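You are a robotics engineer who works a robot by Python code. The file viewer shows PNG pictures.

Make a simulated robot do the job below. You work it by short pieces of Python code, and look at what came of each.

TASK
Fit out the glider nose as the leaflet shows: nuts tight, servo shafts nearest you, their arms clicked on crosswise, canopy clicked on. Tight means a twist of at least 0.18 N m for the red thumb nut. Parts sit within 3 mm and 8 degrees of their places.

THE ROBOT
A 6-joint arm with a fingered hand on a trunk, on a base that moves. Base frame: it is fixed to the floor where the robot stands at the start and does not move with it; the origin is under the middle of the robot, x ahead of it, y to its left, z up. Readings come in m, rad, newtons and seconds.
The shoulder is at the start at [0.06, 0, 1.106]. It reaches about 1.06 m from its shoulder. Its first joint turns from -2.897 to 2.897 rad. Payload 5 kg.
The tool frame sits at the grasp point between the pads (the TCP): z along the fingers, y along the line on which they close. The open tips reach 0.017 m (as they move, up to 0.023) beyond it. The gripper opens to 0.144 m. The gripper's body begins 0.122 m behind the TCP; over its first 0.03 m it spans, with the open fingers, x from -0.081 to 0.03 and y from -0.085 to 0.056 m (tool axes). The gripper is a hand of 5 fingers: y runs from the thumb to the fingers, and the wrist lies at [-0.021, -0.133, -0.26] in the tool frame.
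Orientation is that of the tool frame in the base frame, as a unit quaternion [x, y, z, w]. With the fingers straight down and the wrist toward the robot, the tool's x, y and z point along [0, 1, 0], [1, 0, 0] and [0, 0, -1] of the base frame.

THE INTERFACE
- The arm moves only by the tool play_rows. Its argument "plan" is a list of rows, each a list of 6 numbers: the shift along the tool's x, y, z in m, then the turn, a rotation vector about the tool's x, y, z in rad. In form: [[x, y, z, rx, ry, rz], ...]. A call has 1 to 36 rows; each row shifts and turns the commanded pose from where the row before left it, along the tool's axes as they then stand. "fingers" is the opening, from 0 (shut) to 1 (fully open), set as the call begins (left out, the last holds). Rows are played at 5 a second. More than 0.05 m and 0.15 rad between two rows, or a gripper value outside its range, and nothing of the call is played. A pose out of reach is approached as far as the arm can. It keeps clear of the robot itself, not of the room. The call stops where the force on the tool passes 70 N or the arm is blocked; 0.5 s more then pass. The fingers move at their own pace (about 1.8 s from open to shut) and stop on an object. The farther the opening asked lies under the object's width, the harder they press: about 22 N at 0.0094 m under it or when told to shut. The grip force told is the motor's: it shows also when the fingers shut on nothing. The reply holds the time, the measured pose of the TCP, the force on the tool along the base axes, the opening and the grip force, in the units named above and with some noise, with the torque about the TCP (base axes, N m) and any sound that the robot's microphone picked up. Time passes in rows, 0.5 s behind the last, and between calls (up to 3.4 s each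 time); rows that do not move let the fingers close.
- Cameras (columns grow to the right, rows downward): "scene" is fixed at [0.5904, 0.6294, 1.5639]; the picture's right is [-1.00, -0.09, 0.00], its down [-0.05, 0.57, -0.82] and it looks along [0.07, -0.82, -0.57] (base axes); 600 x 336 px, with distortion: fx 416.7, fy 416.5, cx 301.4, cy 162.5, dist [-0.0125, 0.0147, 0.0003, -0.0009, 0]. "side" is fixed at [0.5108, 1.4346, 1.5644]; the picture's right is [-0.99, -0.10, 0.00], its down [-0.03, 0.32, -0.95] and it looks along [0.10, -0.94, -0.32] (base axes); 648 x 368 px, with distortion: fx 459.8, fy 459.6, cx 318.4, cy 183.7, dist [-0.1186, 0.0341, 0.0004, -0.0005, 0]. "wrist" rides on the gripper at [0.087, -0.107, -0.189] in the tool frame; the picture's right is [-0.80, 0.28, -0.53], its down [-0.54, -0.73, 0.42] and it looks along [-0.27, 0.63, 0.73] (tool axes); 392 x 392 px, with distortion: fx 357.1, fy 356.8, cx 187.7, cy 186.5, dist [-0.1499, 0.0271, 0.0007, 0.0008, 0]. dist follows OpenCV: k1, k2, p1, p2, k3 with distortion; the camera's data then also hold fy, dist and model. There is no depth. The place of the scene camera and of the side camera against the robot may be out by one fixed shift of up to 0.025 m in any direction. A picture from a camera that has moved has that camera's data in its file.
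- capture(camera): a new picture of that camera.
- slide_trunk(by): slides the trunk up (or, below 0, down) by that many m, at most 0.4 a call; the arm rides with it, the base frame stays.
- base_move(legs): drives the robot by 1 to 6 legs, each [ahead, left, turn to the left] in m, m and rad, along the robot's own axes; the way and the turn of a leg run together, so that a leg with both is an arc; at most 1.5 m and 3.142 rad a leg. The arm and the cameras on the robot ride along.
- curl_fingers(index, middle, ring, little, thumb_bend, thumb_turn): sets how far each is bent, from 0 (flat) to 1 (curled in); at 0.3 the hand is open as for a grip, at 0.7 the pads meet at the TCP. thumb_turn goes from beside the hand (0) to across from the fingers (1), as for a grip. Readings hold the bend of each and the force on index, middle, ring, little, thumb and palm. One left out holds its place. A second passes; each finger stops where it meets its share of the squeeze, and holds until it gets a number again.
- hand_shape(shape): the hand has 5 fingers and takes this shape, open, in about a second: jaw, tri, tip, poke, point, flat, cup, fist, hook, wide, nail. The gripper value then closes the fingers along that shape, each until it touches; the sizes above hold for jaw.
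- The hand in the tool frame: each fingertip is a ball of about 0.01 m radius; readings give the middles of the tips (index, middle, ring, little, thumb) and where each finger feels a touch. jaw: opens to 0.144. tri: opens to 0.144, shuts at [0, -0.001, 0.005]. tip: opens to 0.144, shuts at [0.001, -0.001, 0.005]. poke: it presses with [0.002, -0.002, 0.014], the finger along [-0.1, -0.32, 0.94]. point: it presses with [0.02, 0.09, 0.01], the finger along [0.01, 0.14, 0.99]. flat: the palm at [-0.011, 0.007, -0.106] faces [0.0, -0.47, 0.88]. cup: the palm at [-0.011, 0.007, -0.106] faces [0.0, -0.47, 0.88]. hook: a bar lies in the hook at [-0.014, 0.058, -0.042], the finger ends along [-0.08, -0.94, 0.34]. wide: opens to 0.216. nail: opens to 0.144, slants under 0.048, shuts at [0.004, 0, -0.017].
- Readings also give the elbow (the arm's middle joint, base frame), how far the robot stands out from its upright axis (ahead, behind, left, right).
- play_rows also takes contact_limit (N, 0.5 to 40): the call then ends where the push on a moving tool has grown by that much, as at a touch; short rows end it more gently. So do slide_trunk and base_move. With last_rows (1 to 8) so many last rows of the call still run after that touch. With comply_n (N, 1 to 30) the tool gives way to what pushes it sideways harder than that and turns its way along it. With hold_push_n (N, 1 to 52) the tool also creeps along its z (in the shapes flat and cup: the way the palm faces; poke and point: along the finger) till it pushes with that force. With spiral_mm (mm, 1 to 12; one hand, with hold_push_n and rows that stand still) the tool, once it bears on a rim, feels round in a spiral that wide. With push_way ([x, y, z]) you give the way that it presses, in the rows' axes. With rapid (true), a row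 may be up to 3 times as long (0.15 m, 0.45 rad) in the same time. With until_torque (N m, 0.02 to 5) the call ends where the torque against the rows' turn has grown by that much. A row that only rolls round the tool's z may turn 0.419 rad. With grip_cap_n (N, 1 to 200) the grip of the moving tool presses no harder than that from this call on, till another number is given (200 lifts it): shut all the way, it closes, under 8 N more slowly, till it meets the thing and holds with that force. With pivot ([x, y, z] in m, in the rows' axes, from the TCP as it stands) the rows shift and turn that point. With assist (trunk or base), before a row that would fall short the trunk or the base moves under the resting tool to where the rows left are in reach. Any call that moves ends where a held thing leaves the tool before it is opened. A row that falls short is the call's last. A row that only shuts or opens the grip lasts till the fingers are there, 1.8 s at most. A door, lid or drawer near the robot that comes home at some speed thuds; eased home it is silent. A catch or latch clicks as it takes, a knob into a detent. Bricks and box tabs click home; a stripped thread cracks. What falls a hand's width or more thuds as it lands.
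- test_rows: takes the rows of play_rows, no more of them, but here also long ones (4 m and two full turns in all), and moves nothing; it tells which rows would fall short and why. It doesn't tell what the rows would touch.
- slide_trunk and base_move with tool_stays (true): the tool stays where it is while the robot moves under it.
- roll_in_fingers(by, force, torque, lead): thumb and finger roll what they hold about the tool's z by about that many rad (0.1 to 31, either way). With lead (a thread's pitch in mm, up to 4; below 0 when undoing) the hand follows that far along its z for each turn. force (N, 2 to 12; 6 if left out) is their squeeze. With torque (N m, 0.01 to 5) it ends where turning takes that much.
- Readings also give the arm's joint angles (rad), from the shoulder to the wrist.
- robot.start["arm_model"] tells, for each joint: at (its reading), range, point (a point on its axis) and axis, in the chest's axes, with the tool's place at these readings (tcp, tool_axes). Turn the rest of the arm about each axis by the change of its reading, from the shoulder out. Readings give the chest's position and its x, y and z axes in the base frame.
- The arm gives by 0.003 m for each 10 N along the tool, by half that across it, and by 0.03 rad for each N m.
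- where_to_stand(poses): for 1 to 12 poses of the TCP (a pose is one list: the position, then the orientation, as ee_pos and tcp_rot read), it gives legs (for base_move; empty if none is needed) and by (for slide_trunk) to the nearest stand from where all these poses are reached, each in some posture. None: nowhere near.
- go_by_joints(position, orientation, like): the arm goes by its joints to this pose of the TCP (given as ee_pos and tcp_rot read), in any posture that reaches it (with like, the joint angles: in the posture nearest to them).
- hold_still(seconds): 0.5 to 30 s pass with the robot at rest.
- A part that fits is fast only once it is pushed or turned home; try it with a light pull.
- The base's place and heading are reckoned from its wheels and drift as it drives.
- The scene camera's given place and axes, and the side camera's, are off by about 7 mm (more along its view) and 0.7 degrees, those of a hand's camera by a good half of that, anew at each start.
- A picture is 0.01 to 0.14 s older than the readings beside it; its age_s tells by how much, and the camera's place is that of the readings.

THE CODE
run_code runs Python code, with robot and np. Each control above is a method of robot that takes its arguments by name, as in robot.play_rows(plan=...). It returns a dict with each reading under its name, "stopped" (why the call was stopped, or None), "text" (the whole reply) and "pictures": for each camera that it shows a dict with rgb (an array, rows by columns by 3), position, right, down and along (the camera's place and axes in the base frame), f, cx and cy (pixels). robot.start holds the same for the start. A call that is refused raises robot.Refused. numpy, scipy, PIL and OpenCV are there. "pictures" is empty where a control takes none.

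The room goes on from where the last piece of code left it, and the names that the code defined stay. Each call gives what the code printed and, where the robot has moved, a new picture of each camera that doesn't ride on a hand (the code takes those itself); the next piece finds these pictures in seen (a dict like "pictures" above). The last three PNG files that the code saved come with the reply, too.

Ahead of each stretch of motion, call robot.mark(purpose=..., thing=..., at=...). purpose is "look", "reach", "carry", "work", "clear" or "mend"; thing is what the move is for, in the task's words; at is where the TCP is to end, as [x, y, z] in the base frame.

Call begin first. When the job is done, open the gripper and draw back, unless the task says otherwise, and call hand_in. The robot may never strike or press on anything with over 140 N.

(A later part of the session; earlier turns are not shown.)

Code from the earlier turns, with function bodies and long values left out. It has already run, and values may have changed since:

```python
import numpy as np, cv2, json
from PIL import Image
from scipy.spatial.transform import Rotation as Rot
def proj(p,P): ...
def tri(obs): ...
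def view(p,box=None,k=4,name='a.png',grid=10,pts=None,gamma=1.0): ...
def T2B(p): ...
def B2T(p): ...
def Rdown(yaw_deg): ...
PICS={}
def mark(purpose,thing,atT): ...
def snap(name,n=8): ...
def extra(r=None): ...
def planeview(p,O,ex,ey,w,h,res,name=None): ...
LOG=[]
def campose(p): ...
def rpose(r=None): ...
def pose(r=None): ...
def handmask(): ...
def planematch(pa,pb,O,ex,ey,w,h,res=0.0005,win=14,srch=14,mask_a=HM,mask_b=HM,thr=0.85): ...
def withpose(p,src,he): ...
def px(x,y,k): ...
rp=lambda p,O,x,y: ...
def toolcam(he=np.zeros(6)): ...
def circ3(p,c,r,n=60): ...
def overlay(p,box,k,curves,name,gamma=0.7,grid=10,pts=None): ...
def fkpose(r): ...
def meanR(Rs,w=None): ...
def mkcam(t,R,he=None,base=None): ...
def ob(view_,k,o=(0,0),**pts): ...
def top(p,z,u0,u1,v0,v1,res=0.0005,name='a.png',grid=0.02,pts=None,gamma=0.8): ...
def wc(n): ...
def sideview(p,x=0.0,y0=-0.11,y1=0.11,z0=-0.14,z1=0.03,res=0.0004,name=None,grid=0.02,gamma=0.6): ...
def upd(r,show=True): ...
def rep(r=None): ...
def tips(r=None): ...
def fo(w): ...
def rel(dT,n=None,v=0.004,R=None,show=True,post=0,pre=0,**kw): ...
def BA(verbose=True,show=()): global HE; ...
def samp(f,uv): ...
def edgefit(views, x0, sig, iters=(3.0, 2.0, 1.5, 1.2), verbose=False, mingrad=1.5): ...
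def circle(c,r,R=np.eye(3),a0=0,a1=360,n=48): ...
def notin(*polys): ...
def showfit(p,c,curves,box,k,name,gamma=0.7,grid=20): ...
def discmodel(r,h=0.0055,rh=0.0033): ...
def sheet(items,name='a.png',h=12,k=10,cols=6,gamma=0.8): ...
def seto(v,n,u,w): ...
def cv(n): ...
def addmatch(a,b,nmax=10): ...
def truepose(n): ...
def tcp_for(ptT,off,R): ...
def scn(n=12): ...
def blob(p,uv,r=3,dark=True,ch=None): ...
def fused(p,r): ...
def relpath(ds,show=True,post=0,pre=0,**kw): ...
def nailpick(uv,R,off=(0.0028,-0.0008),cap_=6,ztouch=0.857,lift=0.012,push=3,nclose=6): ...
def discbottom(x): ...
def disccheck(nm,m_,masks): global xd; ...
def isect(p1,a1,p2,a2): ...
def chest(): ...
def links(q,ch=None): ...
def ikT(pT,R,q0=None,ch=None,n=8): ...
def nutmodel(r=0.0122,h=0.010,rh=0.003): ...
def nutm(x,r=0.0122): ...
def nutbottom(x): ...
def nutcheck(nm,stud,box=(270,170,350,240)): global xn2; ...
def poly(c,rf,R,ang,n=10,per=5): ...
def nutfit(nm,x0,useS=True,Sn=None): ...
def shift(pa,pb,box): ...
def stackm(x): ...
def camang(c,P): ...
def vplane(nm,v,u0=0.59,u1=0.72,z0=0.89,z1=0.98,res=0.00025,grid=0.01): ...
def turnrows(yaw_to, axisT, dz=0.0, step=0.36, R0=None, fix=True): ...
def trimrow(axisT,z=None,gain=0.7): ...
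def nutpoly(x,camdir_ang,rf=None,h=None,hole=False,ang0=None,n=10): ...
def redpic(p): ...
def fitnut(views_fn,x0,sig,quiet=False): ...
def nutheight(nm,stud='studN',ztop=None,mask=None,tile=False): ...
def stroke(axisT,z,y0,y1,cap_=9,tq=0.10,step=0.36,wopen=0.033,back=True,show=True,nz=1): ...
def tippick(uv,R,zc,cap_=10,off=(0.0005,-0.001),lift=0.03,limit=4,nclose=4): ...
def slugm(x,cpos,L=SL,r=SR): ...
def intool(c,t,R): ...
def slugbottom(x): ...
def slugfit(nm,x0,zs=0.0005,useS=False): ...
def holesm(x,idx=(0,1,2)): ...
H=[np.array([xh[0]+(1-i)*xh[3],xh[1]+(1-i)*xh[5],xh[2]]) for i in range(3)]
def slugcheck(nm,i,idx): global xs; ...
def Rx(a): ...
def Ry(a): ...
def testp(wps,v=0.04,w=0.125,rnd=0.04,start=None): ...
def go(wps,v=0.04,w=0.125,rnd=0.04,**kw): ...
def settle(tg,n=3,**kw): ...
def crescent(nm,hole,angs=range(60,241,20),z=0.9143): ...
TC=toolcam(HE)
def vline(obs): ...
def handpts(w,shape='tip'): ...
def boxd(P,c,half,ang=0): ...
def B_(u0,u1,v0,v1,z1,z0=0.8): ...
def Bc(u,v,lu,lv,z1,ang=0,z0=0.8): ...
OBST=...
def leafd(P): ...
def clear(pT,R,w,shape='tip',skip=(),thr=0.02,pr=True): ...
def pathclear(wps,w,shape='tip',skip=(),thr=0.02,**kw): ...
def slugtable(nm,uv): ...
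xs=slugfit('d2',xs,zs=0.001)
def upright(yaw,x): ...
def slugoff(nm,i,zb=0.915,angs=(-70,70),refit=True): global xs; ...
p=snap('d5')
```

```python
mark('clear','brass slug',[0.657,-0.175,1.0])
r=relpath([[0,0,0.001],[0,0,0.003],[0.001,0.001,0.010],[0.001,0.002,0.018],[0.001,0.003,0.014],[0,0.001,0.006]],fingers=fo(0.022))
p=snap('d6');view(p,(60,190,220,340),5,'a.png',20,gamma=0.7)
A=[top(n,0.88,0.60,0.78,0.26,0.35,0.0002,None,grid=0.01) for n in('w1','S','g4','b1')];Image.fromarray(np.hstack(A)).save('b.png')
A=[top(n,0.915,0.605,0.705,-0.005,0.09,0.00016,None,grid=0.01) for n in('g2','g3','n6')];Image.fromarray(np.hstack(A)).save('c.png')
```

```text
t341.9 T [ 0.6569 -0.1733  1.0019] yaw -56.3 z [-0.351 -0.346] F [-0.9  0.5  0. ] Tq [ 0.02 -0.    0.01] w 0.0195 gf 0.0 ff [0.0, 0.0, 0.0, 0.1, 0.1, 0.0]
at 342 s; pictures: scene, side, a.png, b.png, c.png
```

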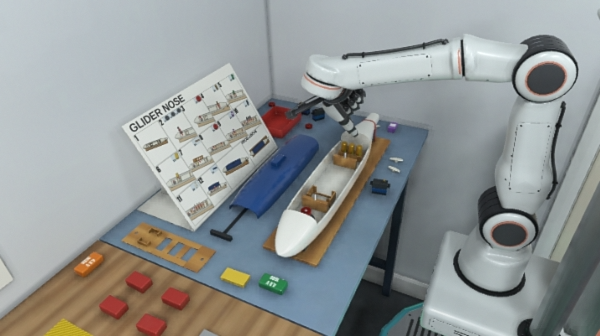

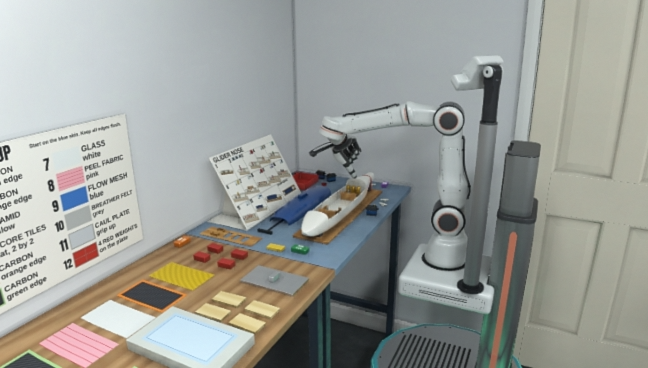

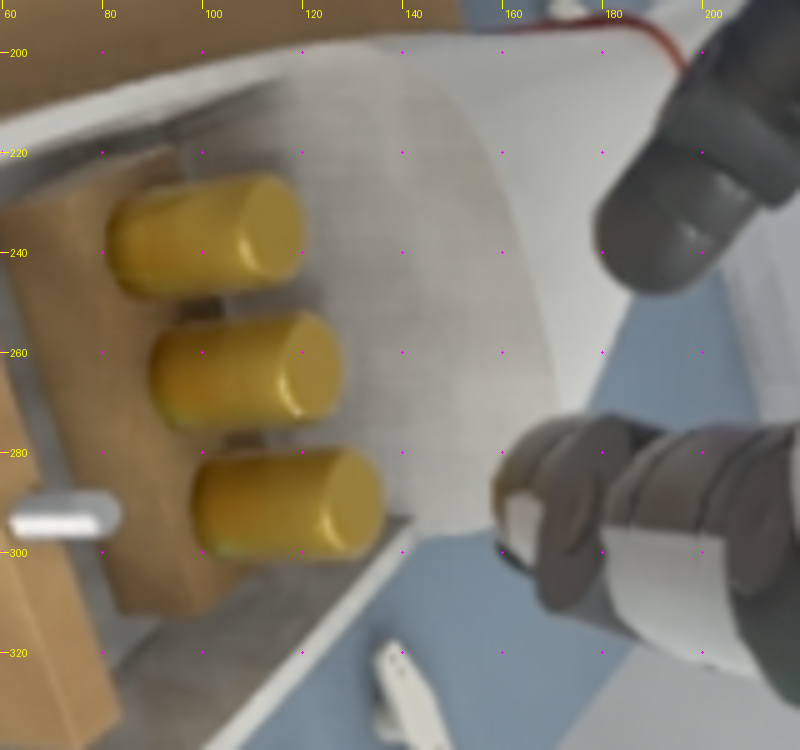

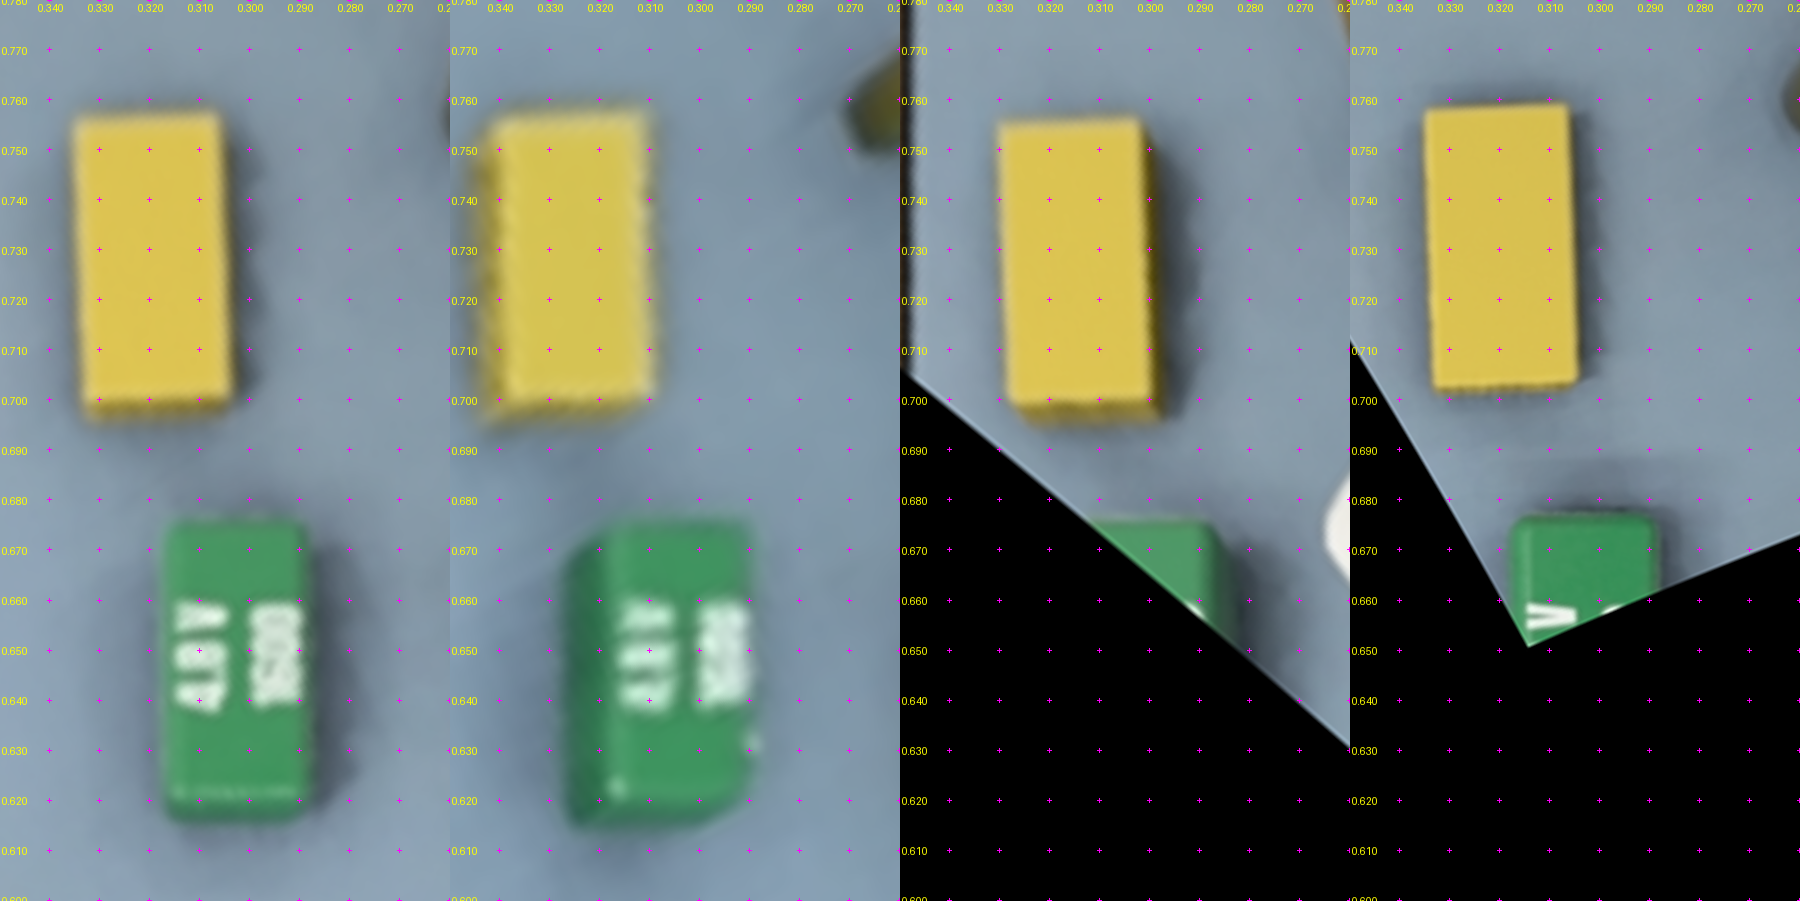

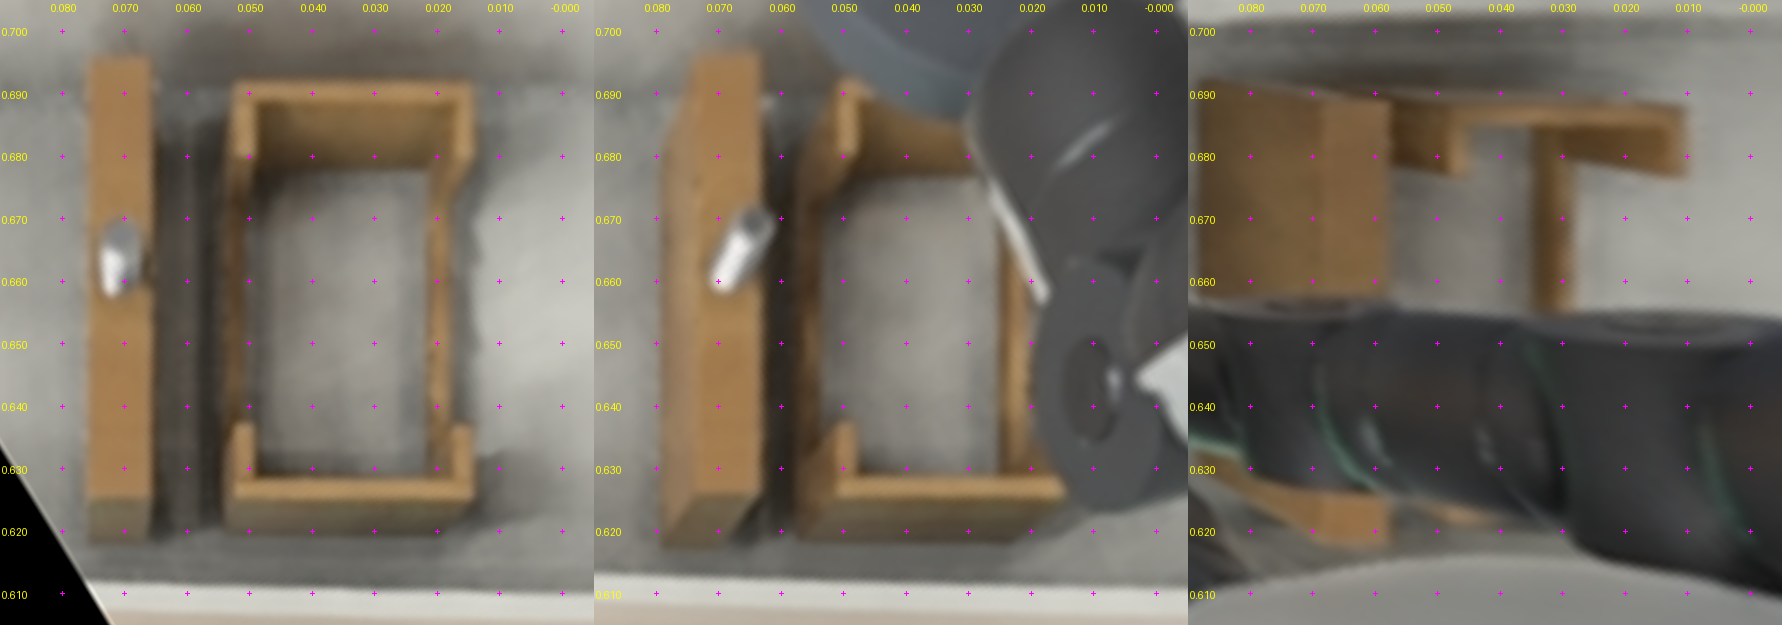

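```python
X,e=tri([(cv('w1'),px(268,637,2.5)),(cv('g4'),px(93,514,3)),(cv('s1'),px(22,252,2.5))]);print('nose tip',B2T(X),e)
OBST['nose1']=B_(0.628,0.684,0.23,0.245,0.938,0.89);OBST['nose2']=B_(0.64,0.672,0.245,0.258,0.93,0.895);OBST['nose3']=B_(0.649,0.663,0.258,0.268,0.921,0.905)
OBST['rimN']=B_(0.603,0.608,-0.12,0.10,0.93);OBST['rimF']=B_(0.705,0.71,-0.12,0.10,0.93);OBST['slug2']=Bc(0.656,-0.1815,0.015,0.015,0.94)
OBST['formF']=B_(0.621,0.691,0.066,0.076,0.927);OBST['foam']=Bc(0.733,0.32,0.056,0.029,0.872,2)
for yaw,lean in((180,0),(170,0),(180,-0.3),(0,-0.35),(0,-0.45)):
    R_=Rdown(yaw)@Ry(lean);t_=tcp_for([0.6485,0.3035,0.8785],[0.002,0,-0.012],R_)
    q1,ok,sv=ikT([0.65,0.25,0.98],Rdown(yaw/2));q,ok,sv=ikT(t_,R_,q1);print(yaw,lean,ok,round(sv,3),q);clear(t_,R_,0.058,'nail',skip=('table',))
R_=Rdown(180);print(testp([([0.65,0.1,1.02],Rdown(30)),([0.65,0.3,1.0],Rdown(120)),([0.6485,0.3035,0.95],R_),([0.6485,0.3035,0.866],R_)]))
```

```text
nose tip [0.6549 0.2568 0.9135] [0.0013, 0.0011, 0.0024]
180 0 False 0 [-0.6094  0.7048  0.      1.0634 -0.5756  2.4509 -3.002 ]
  clear: [(6, 'foam', 'th1')]
170 0 False 0 [-0.5727  0.6672  0.      1.1284 -0.41    2.3061 -3.002 ]
  clear: [(10, 'foam', 'th1')]
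180 -0.3 False 0 [-0.5133  0.5703  0.      1.2826 -0.2328  2.1825 -3.002 ]
  clear: [(6, 'foam', 'th1'), (16, 'nose1', 'th3'), (18, 'nose2', 'th3')]
0 -0.35 True 0.116 [-0.9723  0.2341  0.      1.7853 -1.1797  1.3317  0.8408]
  clear: [(0, 'nose3', 'curl'), (4, 'nose2', 'curl'), (7, 'nose1', 'curl'), (8, 'foam', 'idx1')]
0 -0.45 True 0.115 [-0.9978  0.2935  0.      1.7253 -1.2478  1.4463  0.768 ]
  clear: [(5, 'nose3', 'curl'), (8, 'foam', 'idx1'), (10, 'nose2', 'curl'), (15, 'nose1', 'curl')]
(False, 'would fall short: row 31, 32, 33, 34 (row 31: joint 6 at its end (1 is at the shoulder); short by 0.003 m and 0.07 rad; another posture of the arm reaches the last pose; with assist the robot looks for a place from which the rows are in reach)\n')
at 342 s; pictures: scene, side
```

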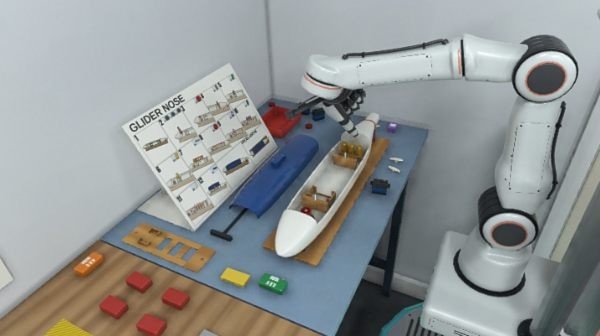

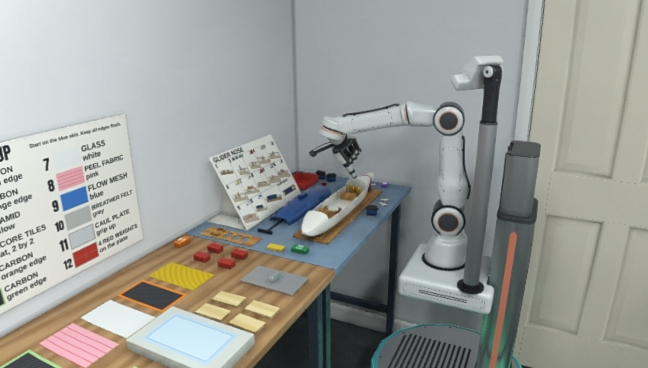

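```python
import inspect
print(OBST)
s=scn(); view(s,(150,90,450,290),4,'a.png',grid=20,gamma=0.8)
```

```text
{'wallR': (array([ 0.5   , -0.6575,  1.9   ]), array([1.5   , 0.1425, 1.1   ]), 0), 'wallB': (array([1.305, 0.5  , 1.9  ]), array([0.195, 1.5  , 1.1  ]), 0), 'table': (array([0.8   , 0.5   , 0.8315]), array([0.31  , 1.    , 0.0315]), 0), 'board': (array([ 0.655 , -0.071 ,  0.8355]), array([0.069 , 0.291 , 0.0355]), 0), 'redbox': (array([ 0.977 , -0.3115,  0.8485]), array([0.059 , 0.0765, 0.0485]), 0), 'sv2': (array([ 0.864, -0.415,  0.85 ]), array([0.011, 0.026, 0.05 ]), -35), 'sv3': (array([ 0.932, -0.432,  0.85 ]), array([0.026 , 0.0105, 0.05  ]), 0), 'hoodN': (array([0.656 , 0.193 , 0.8765]), array([0.044 , 0.037 , 0.0765]), 0), 'hoodR1': (array([ 0.656 , -0.2485,  0.879 ]), array([0.044 , 0.0315, 0.079 ]), 0), 'hoodR2': (array([ 0.656 , -0.315 ,  0.8765]), array([0.031 , 0.035 , 0.0765]), 0), 'tail': (array([ 0.656, -0.385,  0.925]), array([0.019, 0.035, 0.025]), 0), 'rimN': (array([ 0.6055, -0.01  ,  0.865 ]), array([0.0025, 0.11  , 0.065 ]), 0), 'rimF': (array([ 0.7075, -0.01  ,  0.865 ]), array([0.0025, 0.11  , 0.065 ]), 0), 'canopy': (array([ 0.84  , -0.0525,  0.85  ]), array([0.055 , 0.1875, 0.05  ]), 0), 'slug1': (array([ 0.679 , -0.1815,  0.87  ]), array([0.0075, 0.0075, 0.07  ]), 0), 'slug3': (array([ 0.633 , -0.1815,  0.87  ]), array([0.0075, 0.0075, 0.07  ]), 0), 'studR': (array([ 0.6564, -0.131 ,  0.8705]), array([0.0025, 0.0025, 0.0705]), 0), 'studF': (array([0.6564, 0.071 , 0.8705]), array([0.0025, 0.0025, 0.0705]), 0), 'nose1': (array([0.656 , 0.2375, 0.914 ]), array([0.028 , 0.0075, 0.024 ]), 0), 'nose2': (array([0.656 , 0.2515, 0.9125]), array([0.016 , 0.0065, 0.0175]), 0), 'nose3': (array([0.656, 0.263, 0.913]), array([0.007, 0.005, 0.008]),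 0), 'slug2': (array([ 0.656 , -0.1815,  0.87  ]), array([0.0075, 0.0075, 0.07  ]), 0), 'formF': (array([0.656 , 0.071 , 0.8635]), array([0.035 , 0.005 , 0.0635]), 0), 'foam': (array([0.733, 0.32 , 0.836]), array([0.028 , 0.0145, 0.036 ]), 2)}
at 342 s; pictures: a.png
```

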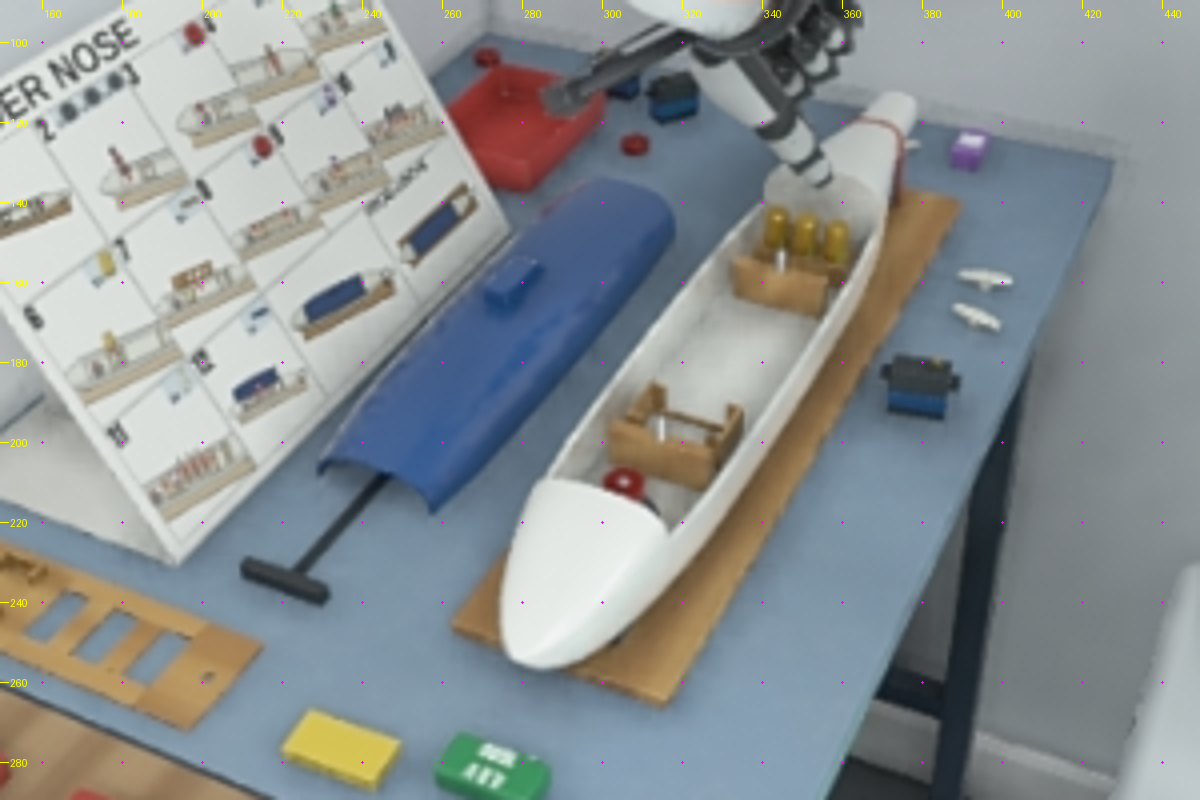

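```python
view(PICS['l1'],None,3.2,'a.png',grid=0,gamma=0.9)
view(PICS['l2'],None,3.2,'b.png',grid=0,gamma=0.9)
view(PICS['g3'],None,3.2,'c.png',grid=0,gamma=0.9)
```

```text
at 342 s; pictures: a.png, b.png, c.png
```

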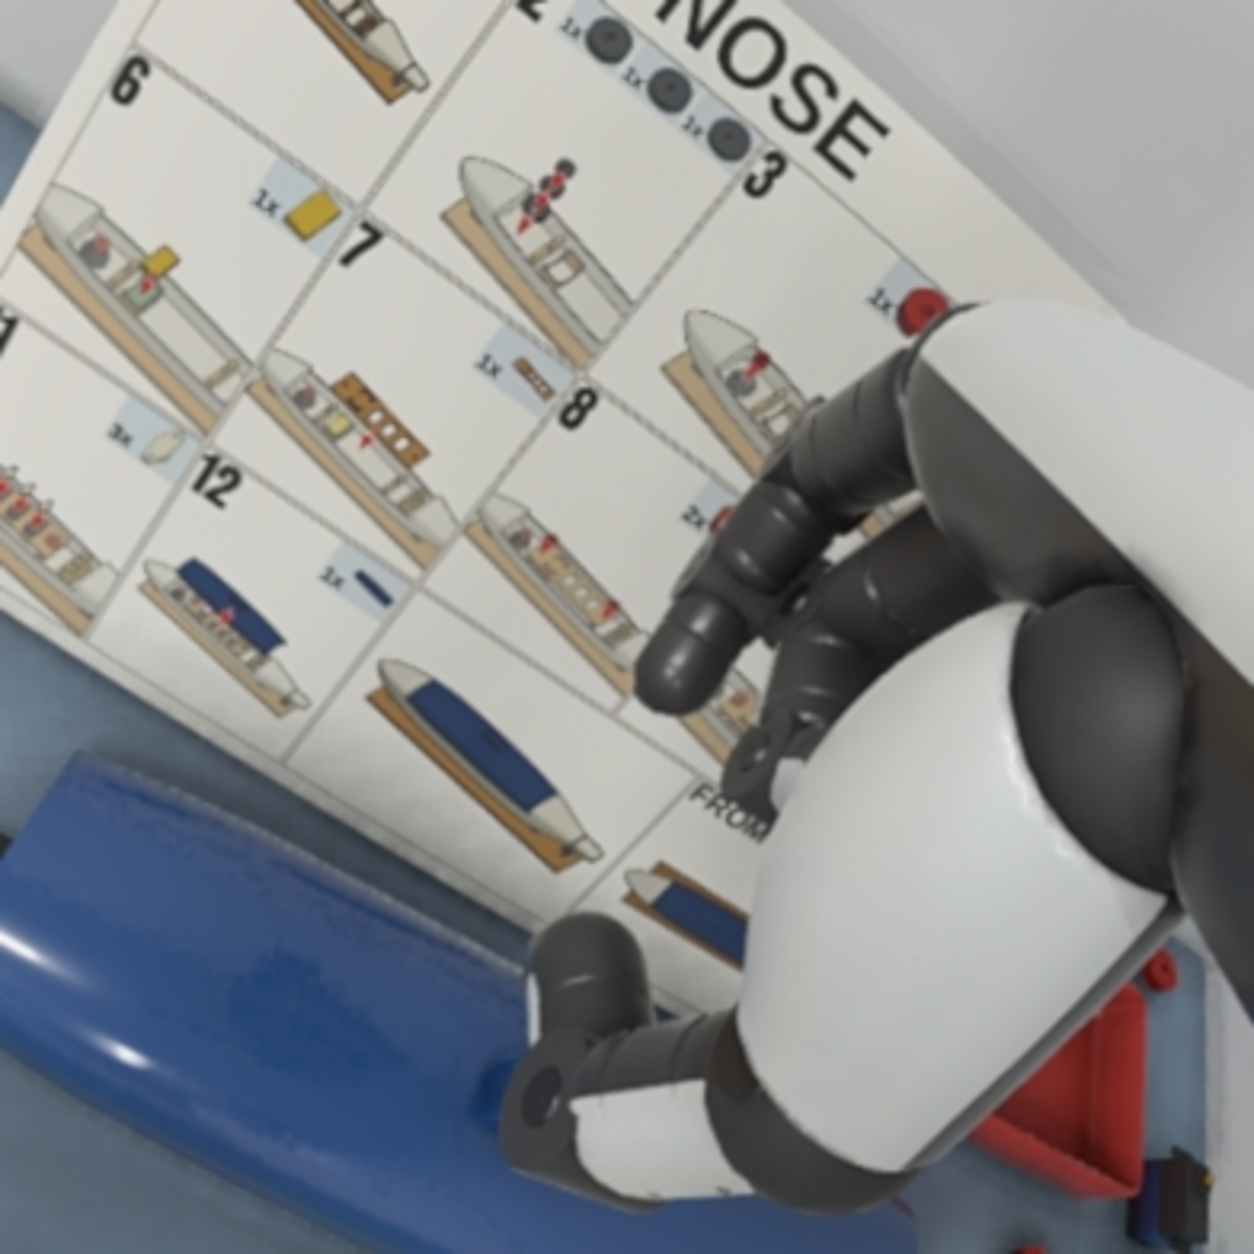

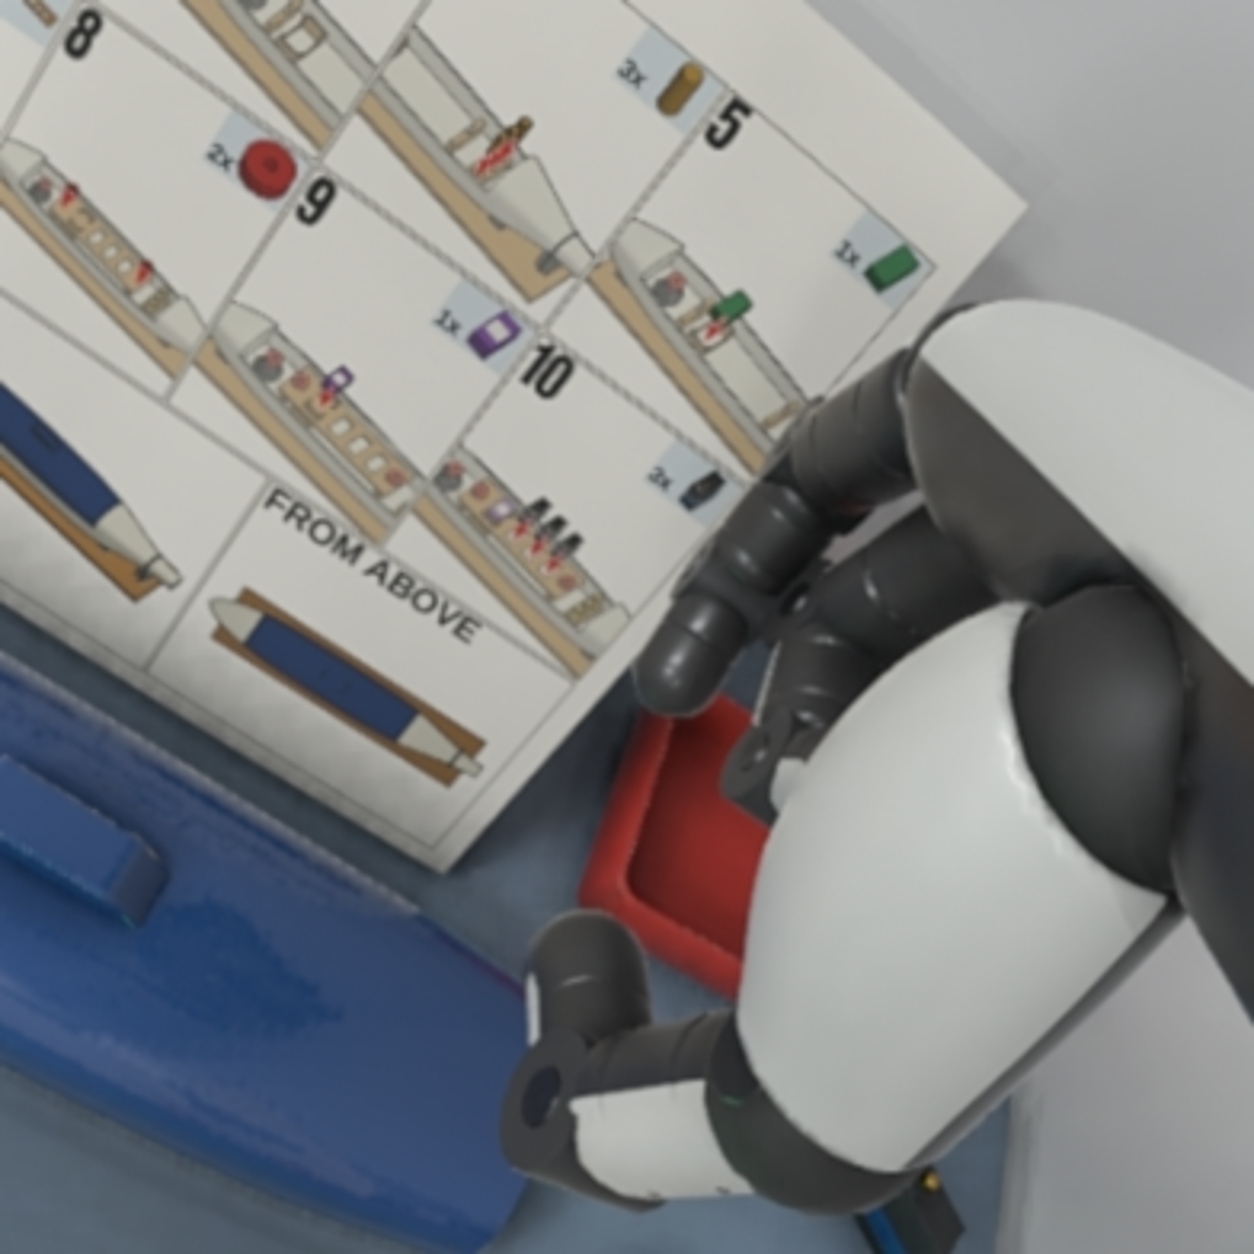

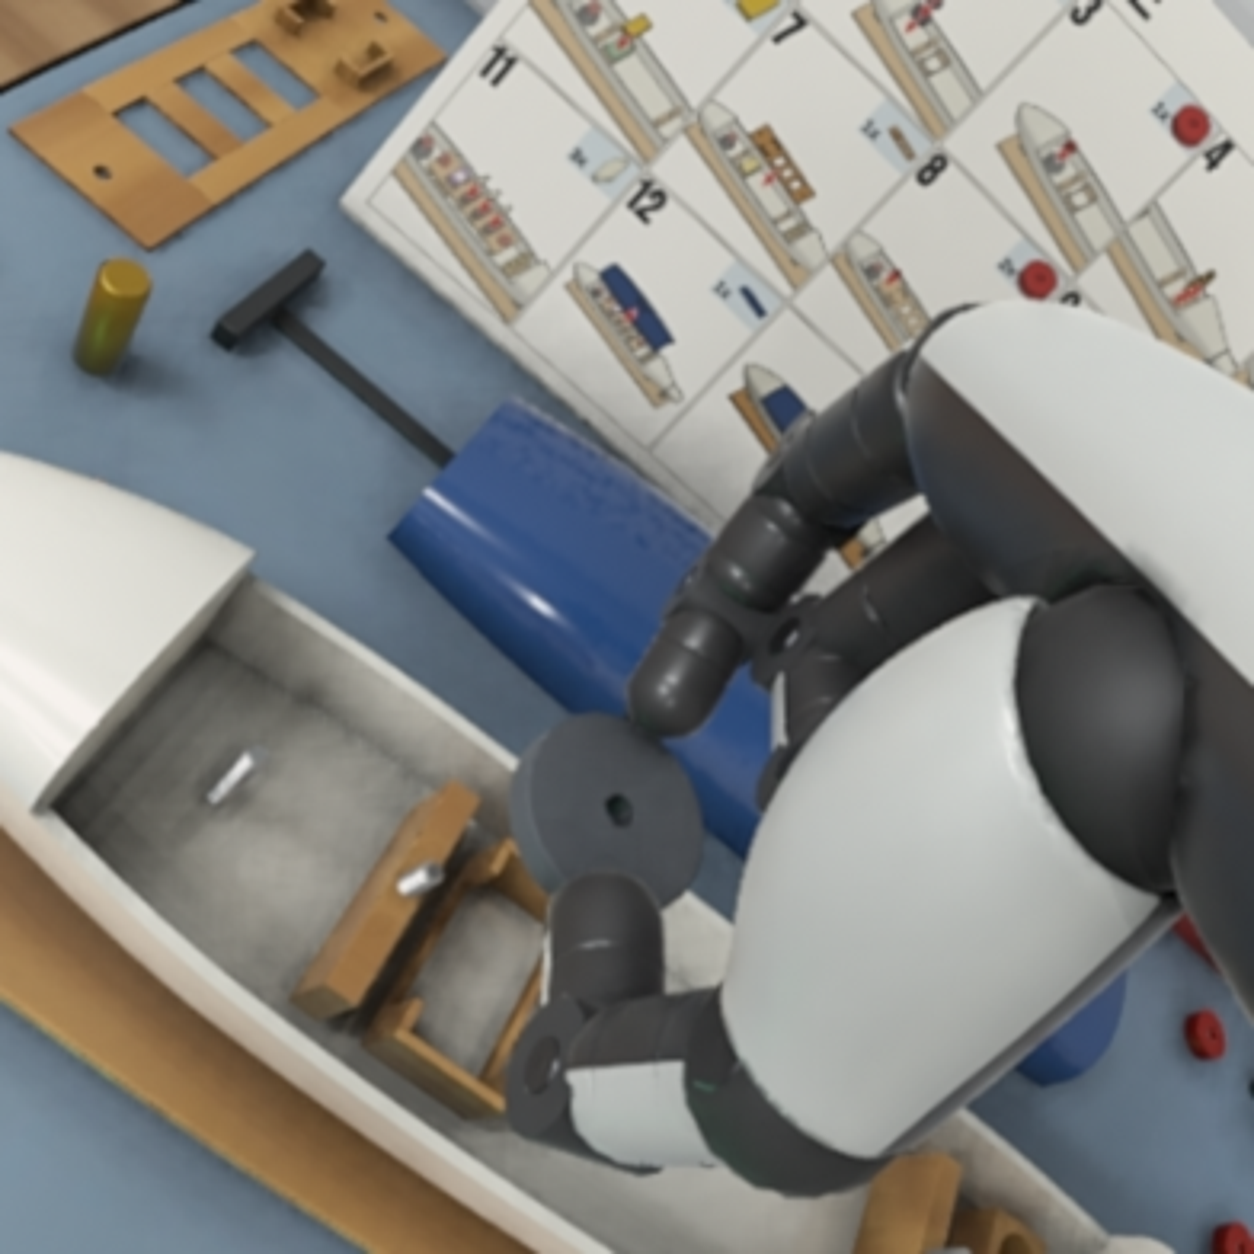

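```python
for n,p in PICS.items():
    r=p.get('r')
    if r is None: continue
    f=np.array(r['fingertips']);
    print(n,r.get('shape'),'w',r['grip_width'],'gf',r['gripper_force'],'idx',f[0],'th',f[4],'z %.4f'%r['ee_pos'][2], r.get('bend'))
```

```text
82 [0.67, 0.93, 0.95, 0.96, 0.48, 1.0]
m1 nail w 0.044 gf 0.0 idx [ 0.0015  0.0332 -0.0153] th [ 0.0021 -0.0344 -0.0183] z 0.8988 [0.67, 0.93, 0.95, 0.96, 0.48, 1.0]
m2 nail w 0.0265 gf 2.8 idx [ 0.0032  0.0231 -0.0158] th [ 0.004  -0.025  -0.0172] z 0.8841 [0.72, 0.98, 1.0, 1.0, 0.48, 1.0]
m3 nail w 0.0266 gf 3.2 idx [ 0.0045  0.023  -0.0157] th [ 0.004  -0.025  -0.0172] z 0.9420 [0.72, 1.0, 1.0, 1.0, 0.48, 1.0]
m4 nail w 0.0261 gf 5.2 idx [ 0.003   0.0229 -0.0162] th [ 0.004  -0.025  -0.0172] z 0.9192 [0.72, 1.0, 1.0, 1.0, 0.48, 1.0]
m5 nail w 0.0408 gf 0.2 idx [ 0.0026  0.0297 -0.0168] th [ 0.0036 -0.032  -0.0177] z 0.9887 [0.7, 0.93, 0.95, 0.96, 0.48, 1.0]
s1 nail w 0.0408 gf 0.1 idx [ 0.0017  0.0316 -0.0162] th [ 0.0036 -0.032  -0.0177] z 0.8932 [0.7, 0.93, 0.95, 0.96, 0.48, 1.0]
s2 nail w 0.0187 gf 5.7 idx [ 0.0039  0.0182 -0.0158] th [ 0.0033 -0.0237 -0.0186] z 0.8838 [0.73, 1.0, 1.0, 1.0, 0.48, 1.0]
s3 nail w 0.018 gf 6.3 idx [ 0.0039  0.0182 -0.0158] th [ 0.0036 -0.0238 -0.0171] z 0.9407 [0.73, 1.0, 1.0, 1.0, 0.48, 1.0]
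s4 nail w 0.018 gf 6.3 idx [ 0.0039  0.0182 -0.0158] th [ 0.0036 -0.0238 -0.0171] z 0.9273 [0.73, 1.0, 1.0, 1.0, 0.48, 1.0]
s5 nail w 0.018 gf 6.2 idx [ 0.004   0.0192 -0.0161] th [ 0.0038 -0.0219 -0.018 ] z 0.9214 [0.73, 1.0, 1.0, 1.0, 0.48, 1.0]
s6 nail w 0.0334 gf 0.0 idx [ 0.0033  0.027  -0.0144] th [ 0.0028 -0.0276 -0.0178] z 0.9906 [0.71, 0.93, 0.95, 0.96, 0.48, 1.0]
n0 tip w 0.0368 gf 0.0 idx [-0.0004  0.0287  0.0057] th [-0.0004 -0.0299  0.0039] z 1.0048 [0.59, 0.93, 0.95, 0.96, 0.6, 1.0]
n1 tip w 0.0369 gf 0.1 idx [-0.0004  0.0287  0.0057] th [-0.0004 -0.0299  0.0039] z 0.8960 [0.59, 0.93, 0.95, 0.96, 0.6, 1.0]
n2 tip w 0.0173 gf 8.6 idx [0.0008 0.0194 0.0059] th [ 0.0006 -0.021   0.0056] z 0.9062 [0.64, 1.0, 1.0, 1.0, 0.65, 1.0]
n3 tip w 0.0177 gf 7.6 idx [0.0008 0.0203 0.0058] th [ 0.0012 -0.0215  0.0037] z 0.9561 [0.64, 1.0, 1.0, 1.0, 0.65, 1.0]
n4 tip w 0.0217 gf 7.3 idx [0.0012 0.0202 0.0049] th [-0.0003 -0.0205  0.0038] z 0.9393 [0.64, 1.0, 1.0, 1.0, 0.64, 1.0]
n5 tip w 0.0218 gf 8.2 idx [0.0012 0.0202 0.0049] th [-0.0003 -0.0205  0.0038] z 0.9400 [0.64, 1.0, 1.0, 1.0, 0.64, 1.0]
n6 tip w 0.0 gf 4.6 idx [0.0024 0.     0.0041] th [-0.0004 -0.0174  0.0037] z 0.9467 [0.71, 1.0, 1.0, 1.0, 0.66, 1.0]
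n7 tip w 0.0345 gf 0.1 idx [0.0001 0.0271 0.0051] th [-0.0008 -0.0289  0.0042] z 0.9628 [0.6, 0.93, 0.95, 0.96, 0.61, 1.0]
n8 tip w 0.0345 gf 0.0 idx [0.0001 0.0271 0.0051] th [-0.0008 -0.0289  0.0042] z 0.9352 [0.6, 0.93, 0.95, 0.96, 0.61, 1.0]
n9 tip w 0.0308 gf 0.0 idx [0.0068 0.0243 0.0059] th [-0.007  -0.0245  0.0035] z 0.9355 [0.63, 0.96, 0.97, 0.98, 0.64, 1.0]
k0 tip w 0.0216 gf 8.1 idx [0.0012 0.0183 0.0051] th [-0.0007 -0.0218  0.0043] z 0.9351 [0.64, 1.0, 1.0, 1.0, 0.64, 1.0]
k1 tip w 0.0231 gf 3.7 idx [0.001  0.0196 0.0042] th [ 0.001  -0.0219  0.0036] z 0.9348 [0.64, 0.99, 1.0, 1.0, 0.63, 1.0]
k2 tip w 0.022 gf 7.8 idx [0.0018 0.019  0.0043] th [-0.0018 -0.022   0.0034] z 0.9351 [0.64, 1.0, 1.0, 1.0, 0.64, 1.0]
k3 tip w 0.0234 gf 10.3 idx [0.0007 0.0174 0.0054] th [-0.0027 -0.0205  0.0029] z 0.9328 [0.65, 1.0, 1.0, 1.0, 0.63, 1.0]
k4 tip w 0.0223 gf 10.3 idx [0.0006 0.0213 0.006 ] th [-0.0008 -0.0197  0.0042] z 0.9331 [0.64, 1.0, 1.0, 1.0, 0.64, 1.0]
k5 tip w 0.021 gf 9.1 idx [0.0012 0.0187 0.006 ] th [ 0.0001 -0.0209  0.0031] z 0.9331 [0.64, 1.0, 1.0, 1.0, 0.64, 1.0]
k6 tip w 0.0226 gf 5.0 idx [0.0013 0.0189 0.0049] th [-0.0014 -0.0208  0.004 ] z 0.9322 [0.64, 1.0, 1.0, 1.0, 0.64, 1.0]
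k7 tip w 0.0206 gf 9.2 idx [0.0013 0.0189 0.0064] th [ 0.0006 -0.0223  0.0039] z 0.9337 [0.64, 1.0, 1.0, 1.0, 0.64, 1.0]
k8 tip w 0.0219 gf 8.9 idx [0.0014 0.0183 0.0055] th [-0.0025 -0.0229  0.0049] z 0.9340 [0.65, 1.0, 1.0, 1.0, 0.64, 1.0]
k9 tip w 0.0182 gf 9.2 idx [0.0004 0.018  0.006 ] th [-0.0008 -0.0216  0.0036] z 0.9351 [0.64, 1.0, 1.0, 1.0, 0.64, 1.0]
k10 tip w 0.0185 gf 9.4 idx [0.0009 0.0195 0.0065] th [-0.0008 -0.0212  0.004 ] z 0.9343 [0.64, 1.0, 1.0, 1.0, 0.64, 1.0]
k11 tip w 0.0189 gf 5.1 idx [0.0009 0.0189 0.0059] th [-0.0004 -0.0229  0.0049] z 0.9332 [0.64, 1.0, 1.0, 1.0, 0.64, 1.0]
k12 tip w 0.02 gf 8.7 idx [0.0006 0.0202 0.0059] th [-0.0009 -0.022   0.0038] z 0.9323 [0.64, 1.0, 1.0, 1.0, 0.64, 1.0]
k13 tip w 0.0234 gf 9.3 idx [0.0009 0.0204 0.0052] th [-0.0004 -0.0209  0.0044] z 0.9320 [0.64, 1.0, 1.0, 1.0, 0.64, 1.0]
k14 tip w 0.0165 gf 8.4 idx [0.0018 0.0187 0.006 ] th [-0.0011 -0.0205  0.0037] z 0.9329 [0.64, 1.0, 1.0, 1.0, 0.65, 1.0]
k15 tip w 0.0209 gf 9.7 idx [0.0014 0.0196 0.0052] th [-0.0005 -0.0215  0.0039] z 0.9316 [0.65, 1.0, 1.0, 1.0, 0.65, 1.0]
k16 tip w 0.0223 gf 4.8 idx [0.0009 0.0202 0.0045] th [-0.0014 -0.0213  0.0036] z 0.9314 [0.64, 1.0, 1.0, 1.0, 0.64, 1.0]
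k17 tip w 0.0215 gf 9.3 idx [0.001  0.0198 0.0063] th [ 0.0002 -0.022   0.0038] z 0.9344 [0.64, 1.0, 1.0, 1.0, 0.64, 1.0]
k18 tip w 0.0206 gf 7.9 idx [0.001  0.0185 0.0048] th [ 0.0004 -0.0213  0.0044] z 0.9305 [0.64, 1.0, 1.0, 1.0, 0.64, 1.0]
k19 tip w 0.0199 gf 9.0 idx [0.0006 0.0192 0.0062] th [-0.0009 -0.0215  0.0044] z 0.9305 [0.65, 1.0, 1.0, 1.0, 0.64, 1.0]
k20 tip w 0.0186 gf 9.0 idx [0.0011 0.0201 0.0067] th [-0.0011 -0.0207  0.0032] z 0.9309 [0.63, 1.0, 1.0, 1.0, 0.65, 1.0]
t0 tip w 0.0219 gf 20.5 idx [0.001  0.0206 0.0047] th [-0.0003 -0.0176  0.0041] z 0.9311 [0.64, 0.99, 1.0, 1.0, 0.65, 1.0]
t1 tip w 0.0196 gf 19.0 idx [0.0017 0.0201 0.0066] th [-0.0002 -0.0189  0.0043] z 0.9325 [0.64, 1.0, 1.0, 1.0, 0.65, 1.0]
t2 tip w 0.0338 gf 0.1 idx [0.     0.0269 0.006 ] th [ 0.0004 -0.028   0.004 ] z 0.9848 [0.6, 0.93, 0.95, 0.96, 0.6, 1.0]
b1 tip w 0.0326 gf 0.0 idx [0.0008 0.027  0.0062] th [ 0.0001 -0.0263  0.0045] z 0.9338 [0.6, 0.93, 0.95, 0.96, 0.61, 1.0]
b2 tip w 0.0144 gf 10.5 idx [0.0004 0.0139 0.0057] th [ 0.001 -0.02   0.004] z 0.9251 [0.67, 1.0, 1.0, 1.0, 0.65, 1.0]
b3 tip w 0.0131 gf 10.0 idx [0.0018 0.015  0.0058] th [-0.0004 -0.0186  0.0034] z 0.9597 [0.66, 1.0, 1.0, 1.0, 0.65, 1.0]
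b4 tip w 0.0131 gf 9.8 idx [0.0018 0.015  0.0058] th [-0.0004 -0.0186  0.0034] z 0.9563 [0.66, 1.0, 1.0, 1.0, 0.65, 1.0]
b5 tip w 0.0132 gf 10.0 idx [0.0018 0.015  0.0058] th [-0.0004 -0.0186  0.0034] z 0.9559 [0.67, 1.0, 1.0, 1.0, 0.65, 1.0]
b6 tip w 0.0132 gf 10.1 idx [0.0018 0.015  0.0058] th [-0.0004 -0.0186  0.0034] z 0.9421 [0.67, 1.0, 1.0, 1.0, 0.65, 1.0]
b7 tip w 0.0253 gf 0.1 idx [0.0005 0.0233 0.0061] th [ 0.0003 -0.0238  0.004 ] z 0.9931 [0.62, 0.93, 0.95, 0.96, 0.63, 1.0]
c1 tip w 0.03 gf 0.0 idx [0.0004 0.0256 0.0063] th [ 0.0004 -0.0271  0.0039] z 0.9427 [0.6, 0.93, 0.95, 0.96, 0.61, 1.0]
c2 tip w 0.0125 gf 9.6 idx [0.001  0.0149 0.0051] th [-0.0002 -0.0188  0.0037] z 0.9248 [0.66, 1.0, 1.0, 1.0, 0.66, 1.0]
c3x tip w 0.0125 gf 9.9 idx [0.001  0.0149 0.0051] th [-0.0002 -0.0188  0.0037] z 1.0207 [0.66, 1.0, 1.0, 1.0, 0.65, 1.0]
c3 tip w 0.0125 gf 9.9 idx [0.001  0.0149 0.0051] th [-0.0002 -0.0188  0.0037] z 0.9583 [0.66, 1.0, 1.0, 1.0, 0.65, 1.0]
c4 tip w 0.0126 gf 10.7 idx [0.001  0.0149 0.0051] th [-0.0002 -0.0188  0.0037] z 0.9562 [0.66, 1.0, 1.0, 1.0, 0.65, 1.0]
c5 tip w 0.0101 gf 10.1 idx [0.0022 0.0153 0.0062] th [ 0.0008 -0.0193  0.0046] z 0.9458 [0.66, 1.0, 1.0, 1.0, 0.66, 1.0]
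c6 tip w 0.0232 gf 0.1 idx [0.0015 0.023  0.0059] th [-0.0002 -0.0253  0.0049] z 0.9966 [0.62, 0.93, 0.95, 0.96, 0.63, 1.0]
d1 tip w 0.0293 gf 0.1 idx [0.0005 0.0236 0.0041] th [-0.0006 -0.0262  0.0048] z 0.9416 [0.62, 0.93, 0.95, 0.96, 0.63, 1.0]
d2 tip w 0.013 gf 9.5 idx [0.0008 0.0171 0.0062] th [-0.0004 -0.0169  0.0039] z 0.9252 [0.65, 1.0, 1.0, 1.0, 0.66, 1.0]
d3 tip w 0.013 gf 10.3 idx [0.0008 0.0171 0.0062] th [-0.0004 -0.0169  0.0039] z 0.9630 [0.65, 1.0, 1.0, 1.0, 0.66, 1.0]
d4 tip w 0.013 gf 10.1 idx [0.0008 0.0171 0.0062] th [-0.0004 -0.0169  0.0039] z 0.9585 [0.65, 1.0, 1.0, 1.0, 0.66, 1.0]
d5 tip w 0.0121 gf 9.7 idx [0.0008 0.0171 0.0062] th [ 0.0008 -0.0166  0.0045] z 0.9482 [0.65, 1.0, 1.0, 1.0, 0.67, 1.0]
d6 tip w 0.0195 gf 0.0 idx [0.0012 0.0207 0.0056] th [ 0.0003 -0.0219  0.0043] z 1.0015 [0.63, 0.93, 0.95, 0.97, 0.64, 1.0]
at 342 s; pictures: none, as the robot has not moved
```

```python
view(PICS['g3'],(140,180,260,320),8,'a.png',grid=0,gamma=0.6)
view(PICS['m2'],(140,180,260,320),8,'b.png',grid=0,gamma=0.6)
view(PICS['m1'],None,3,'c.png',grid=0,gamma=0.7)
```

```text
at 342 s; pictures: a.png, b.png, c.png
```

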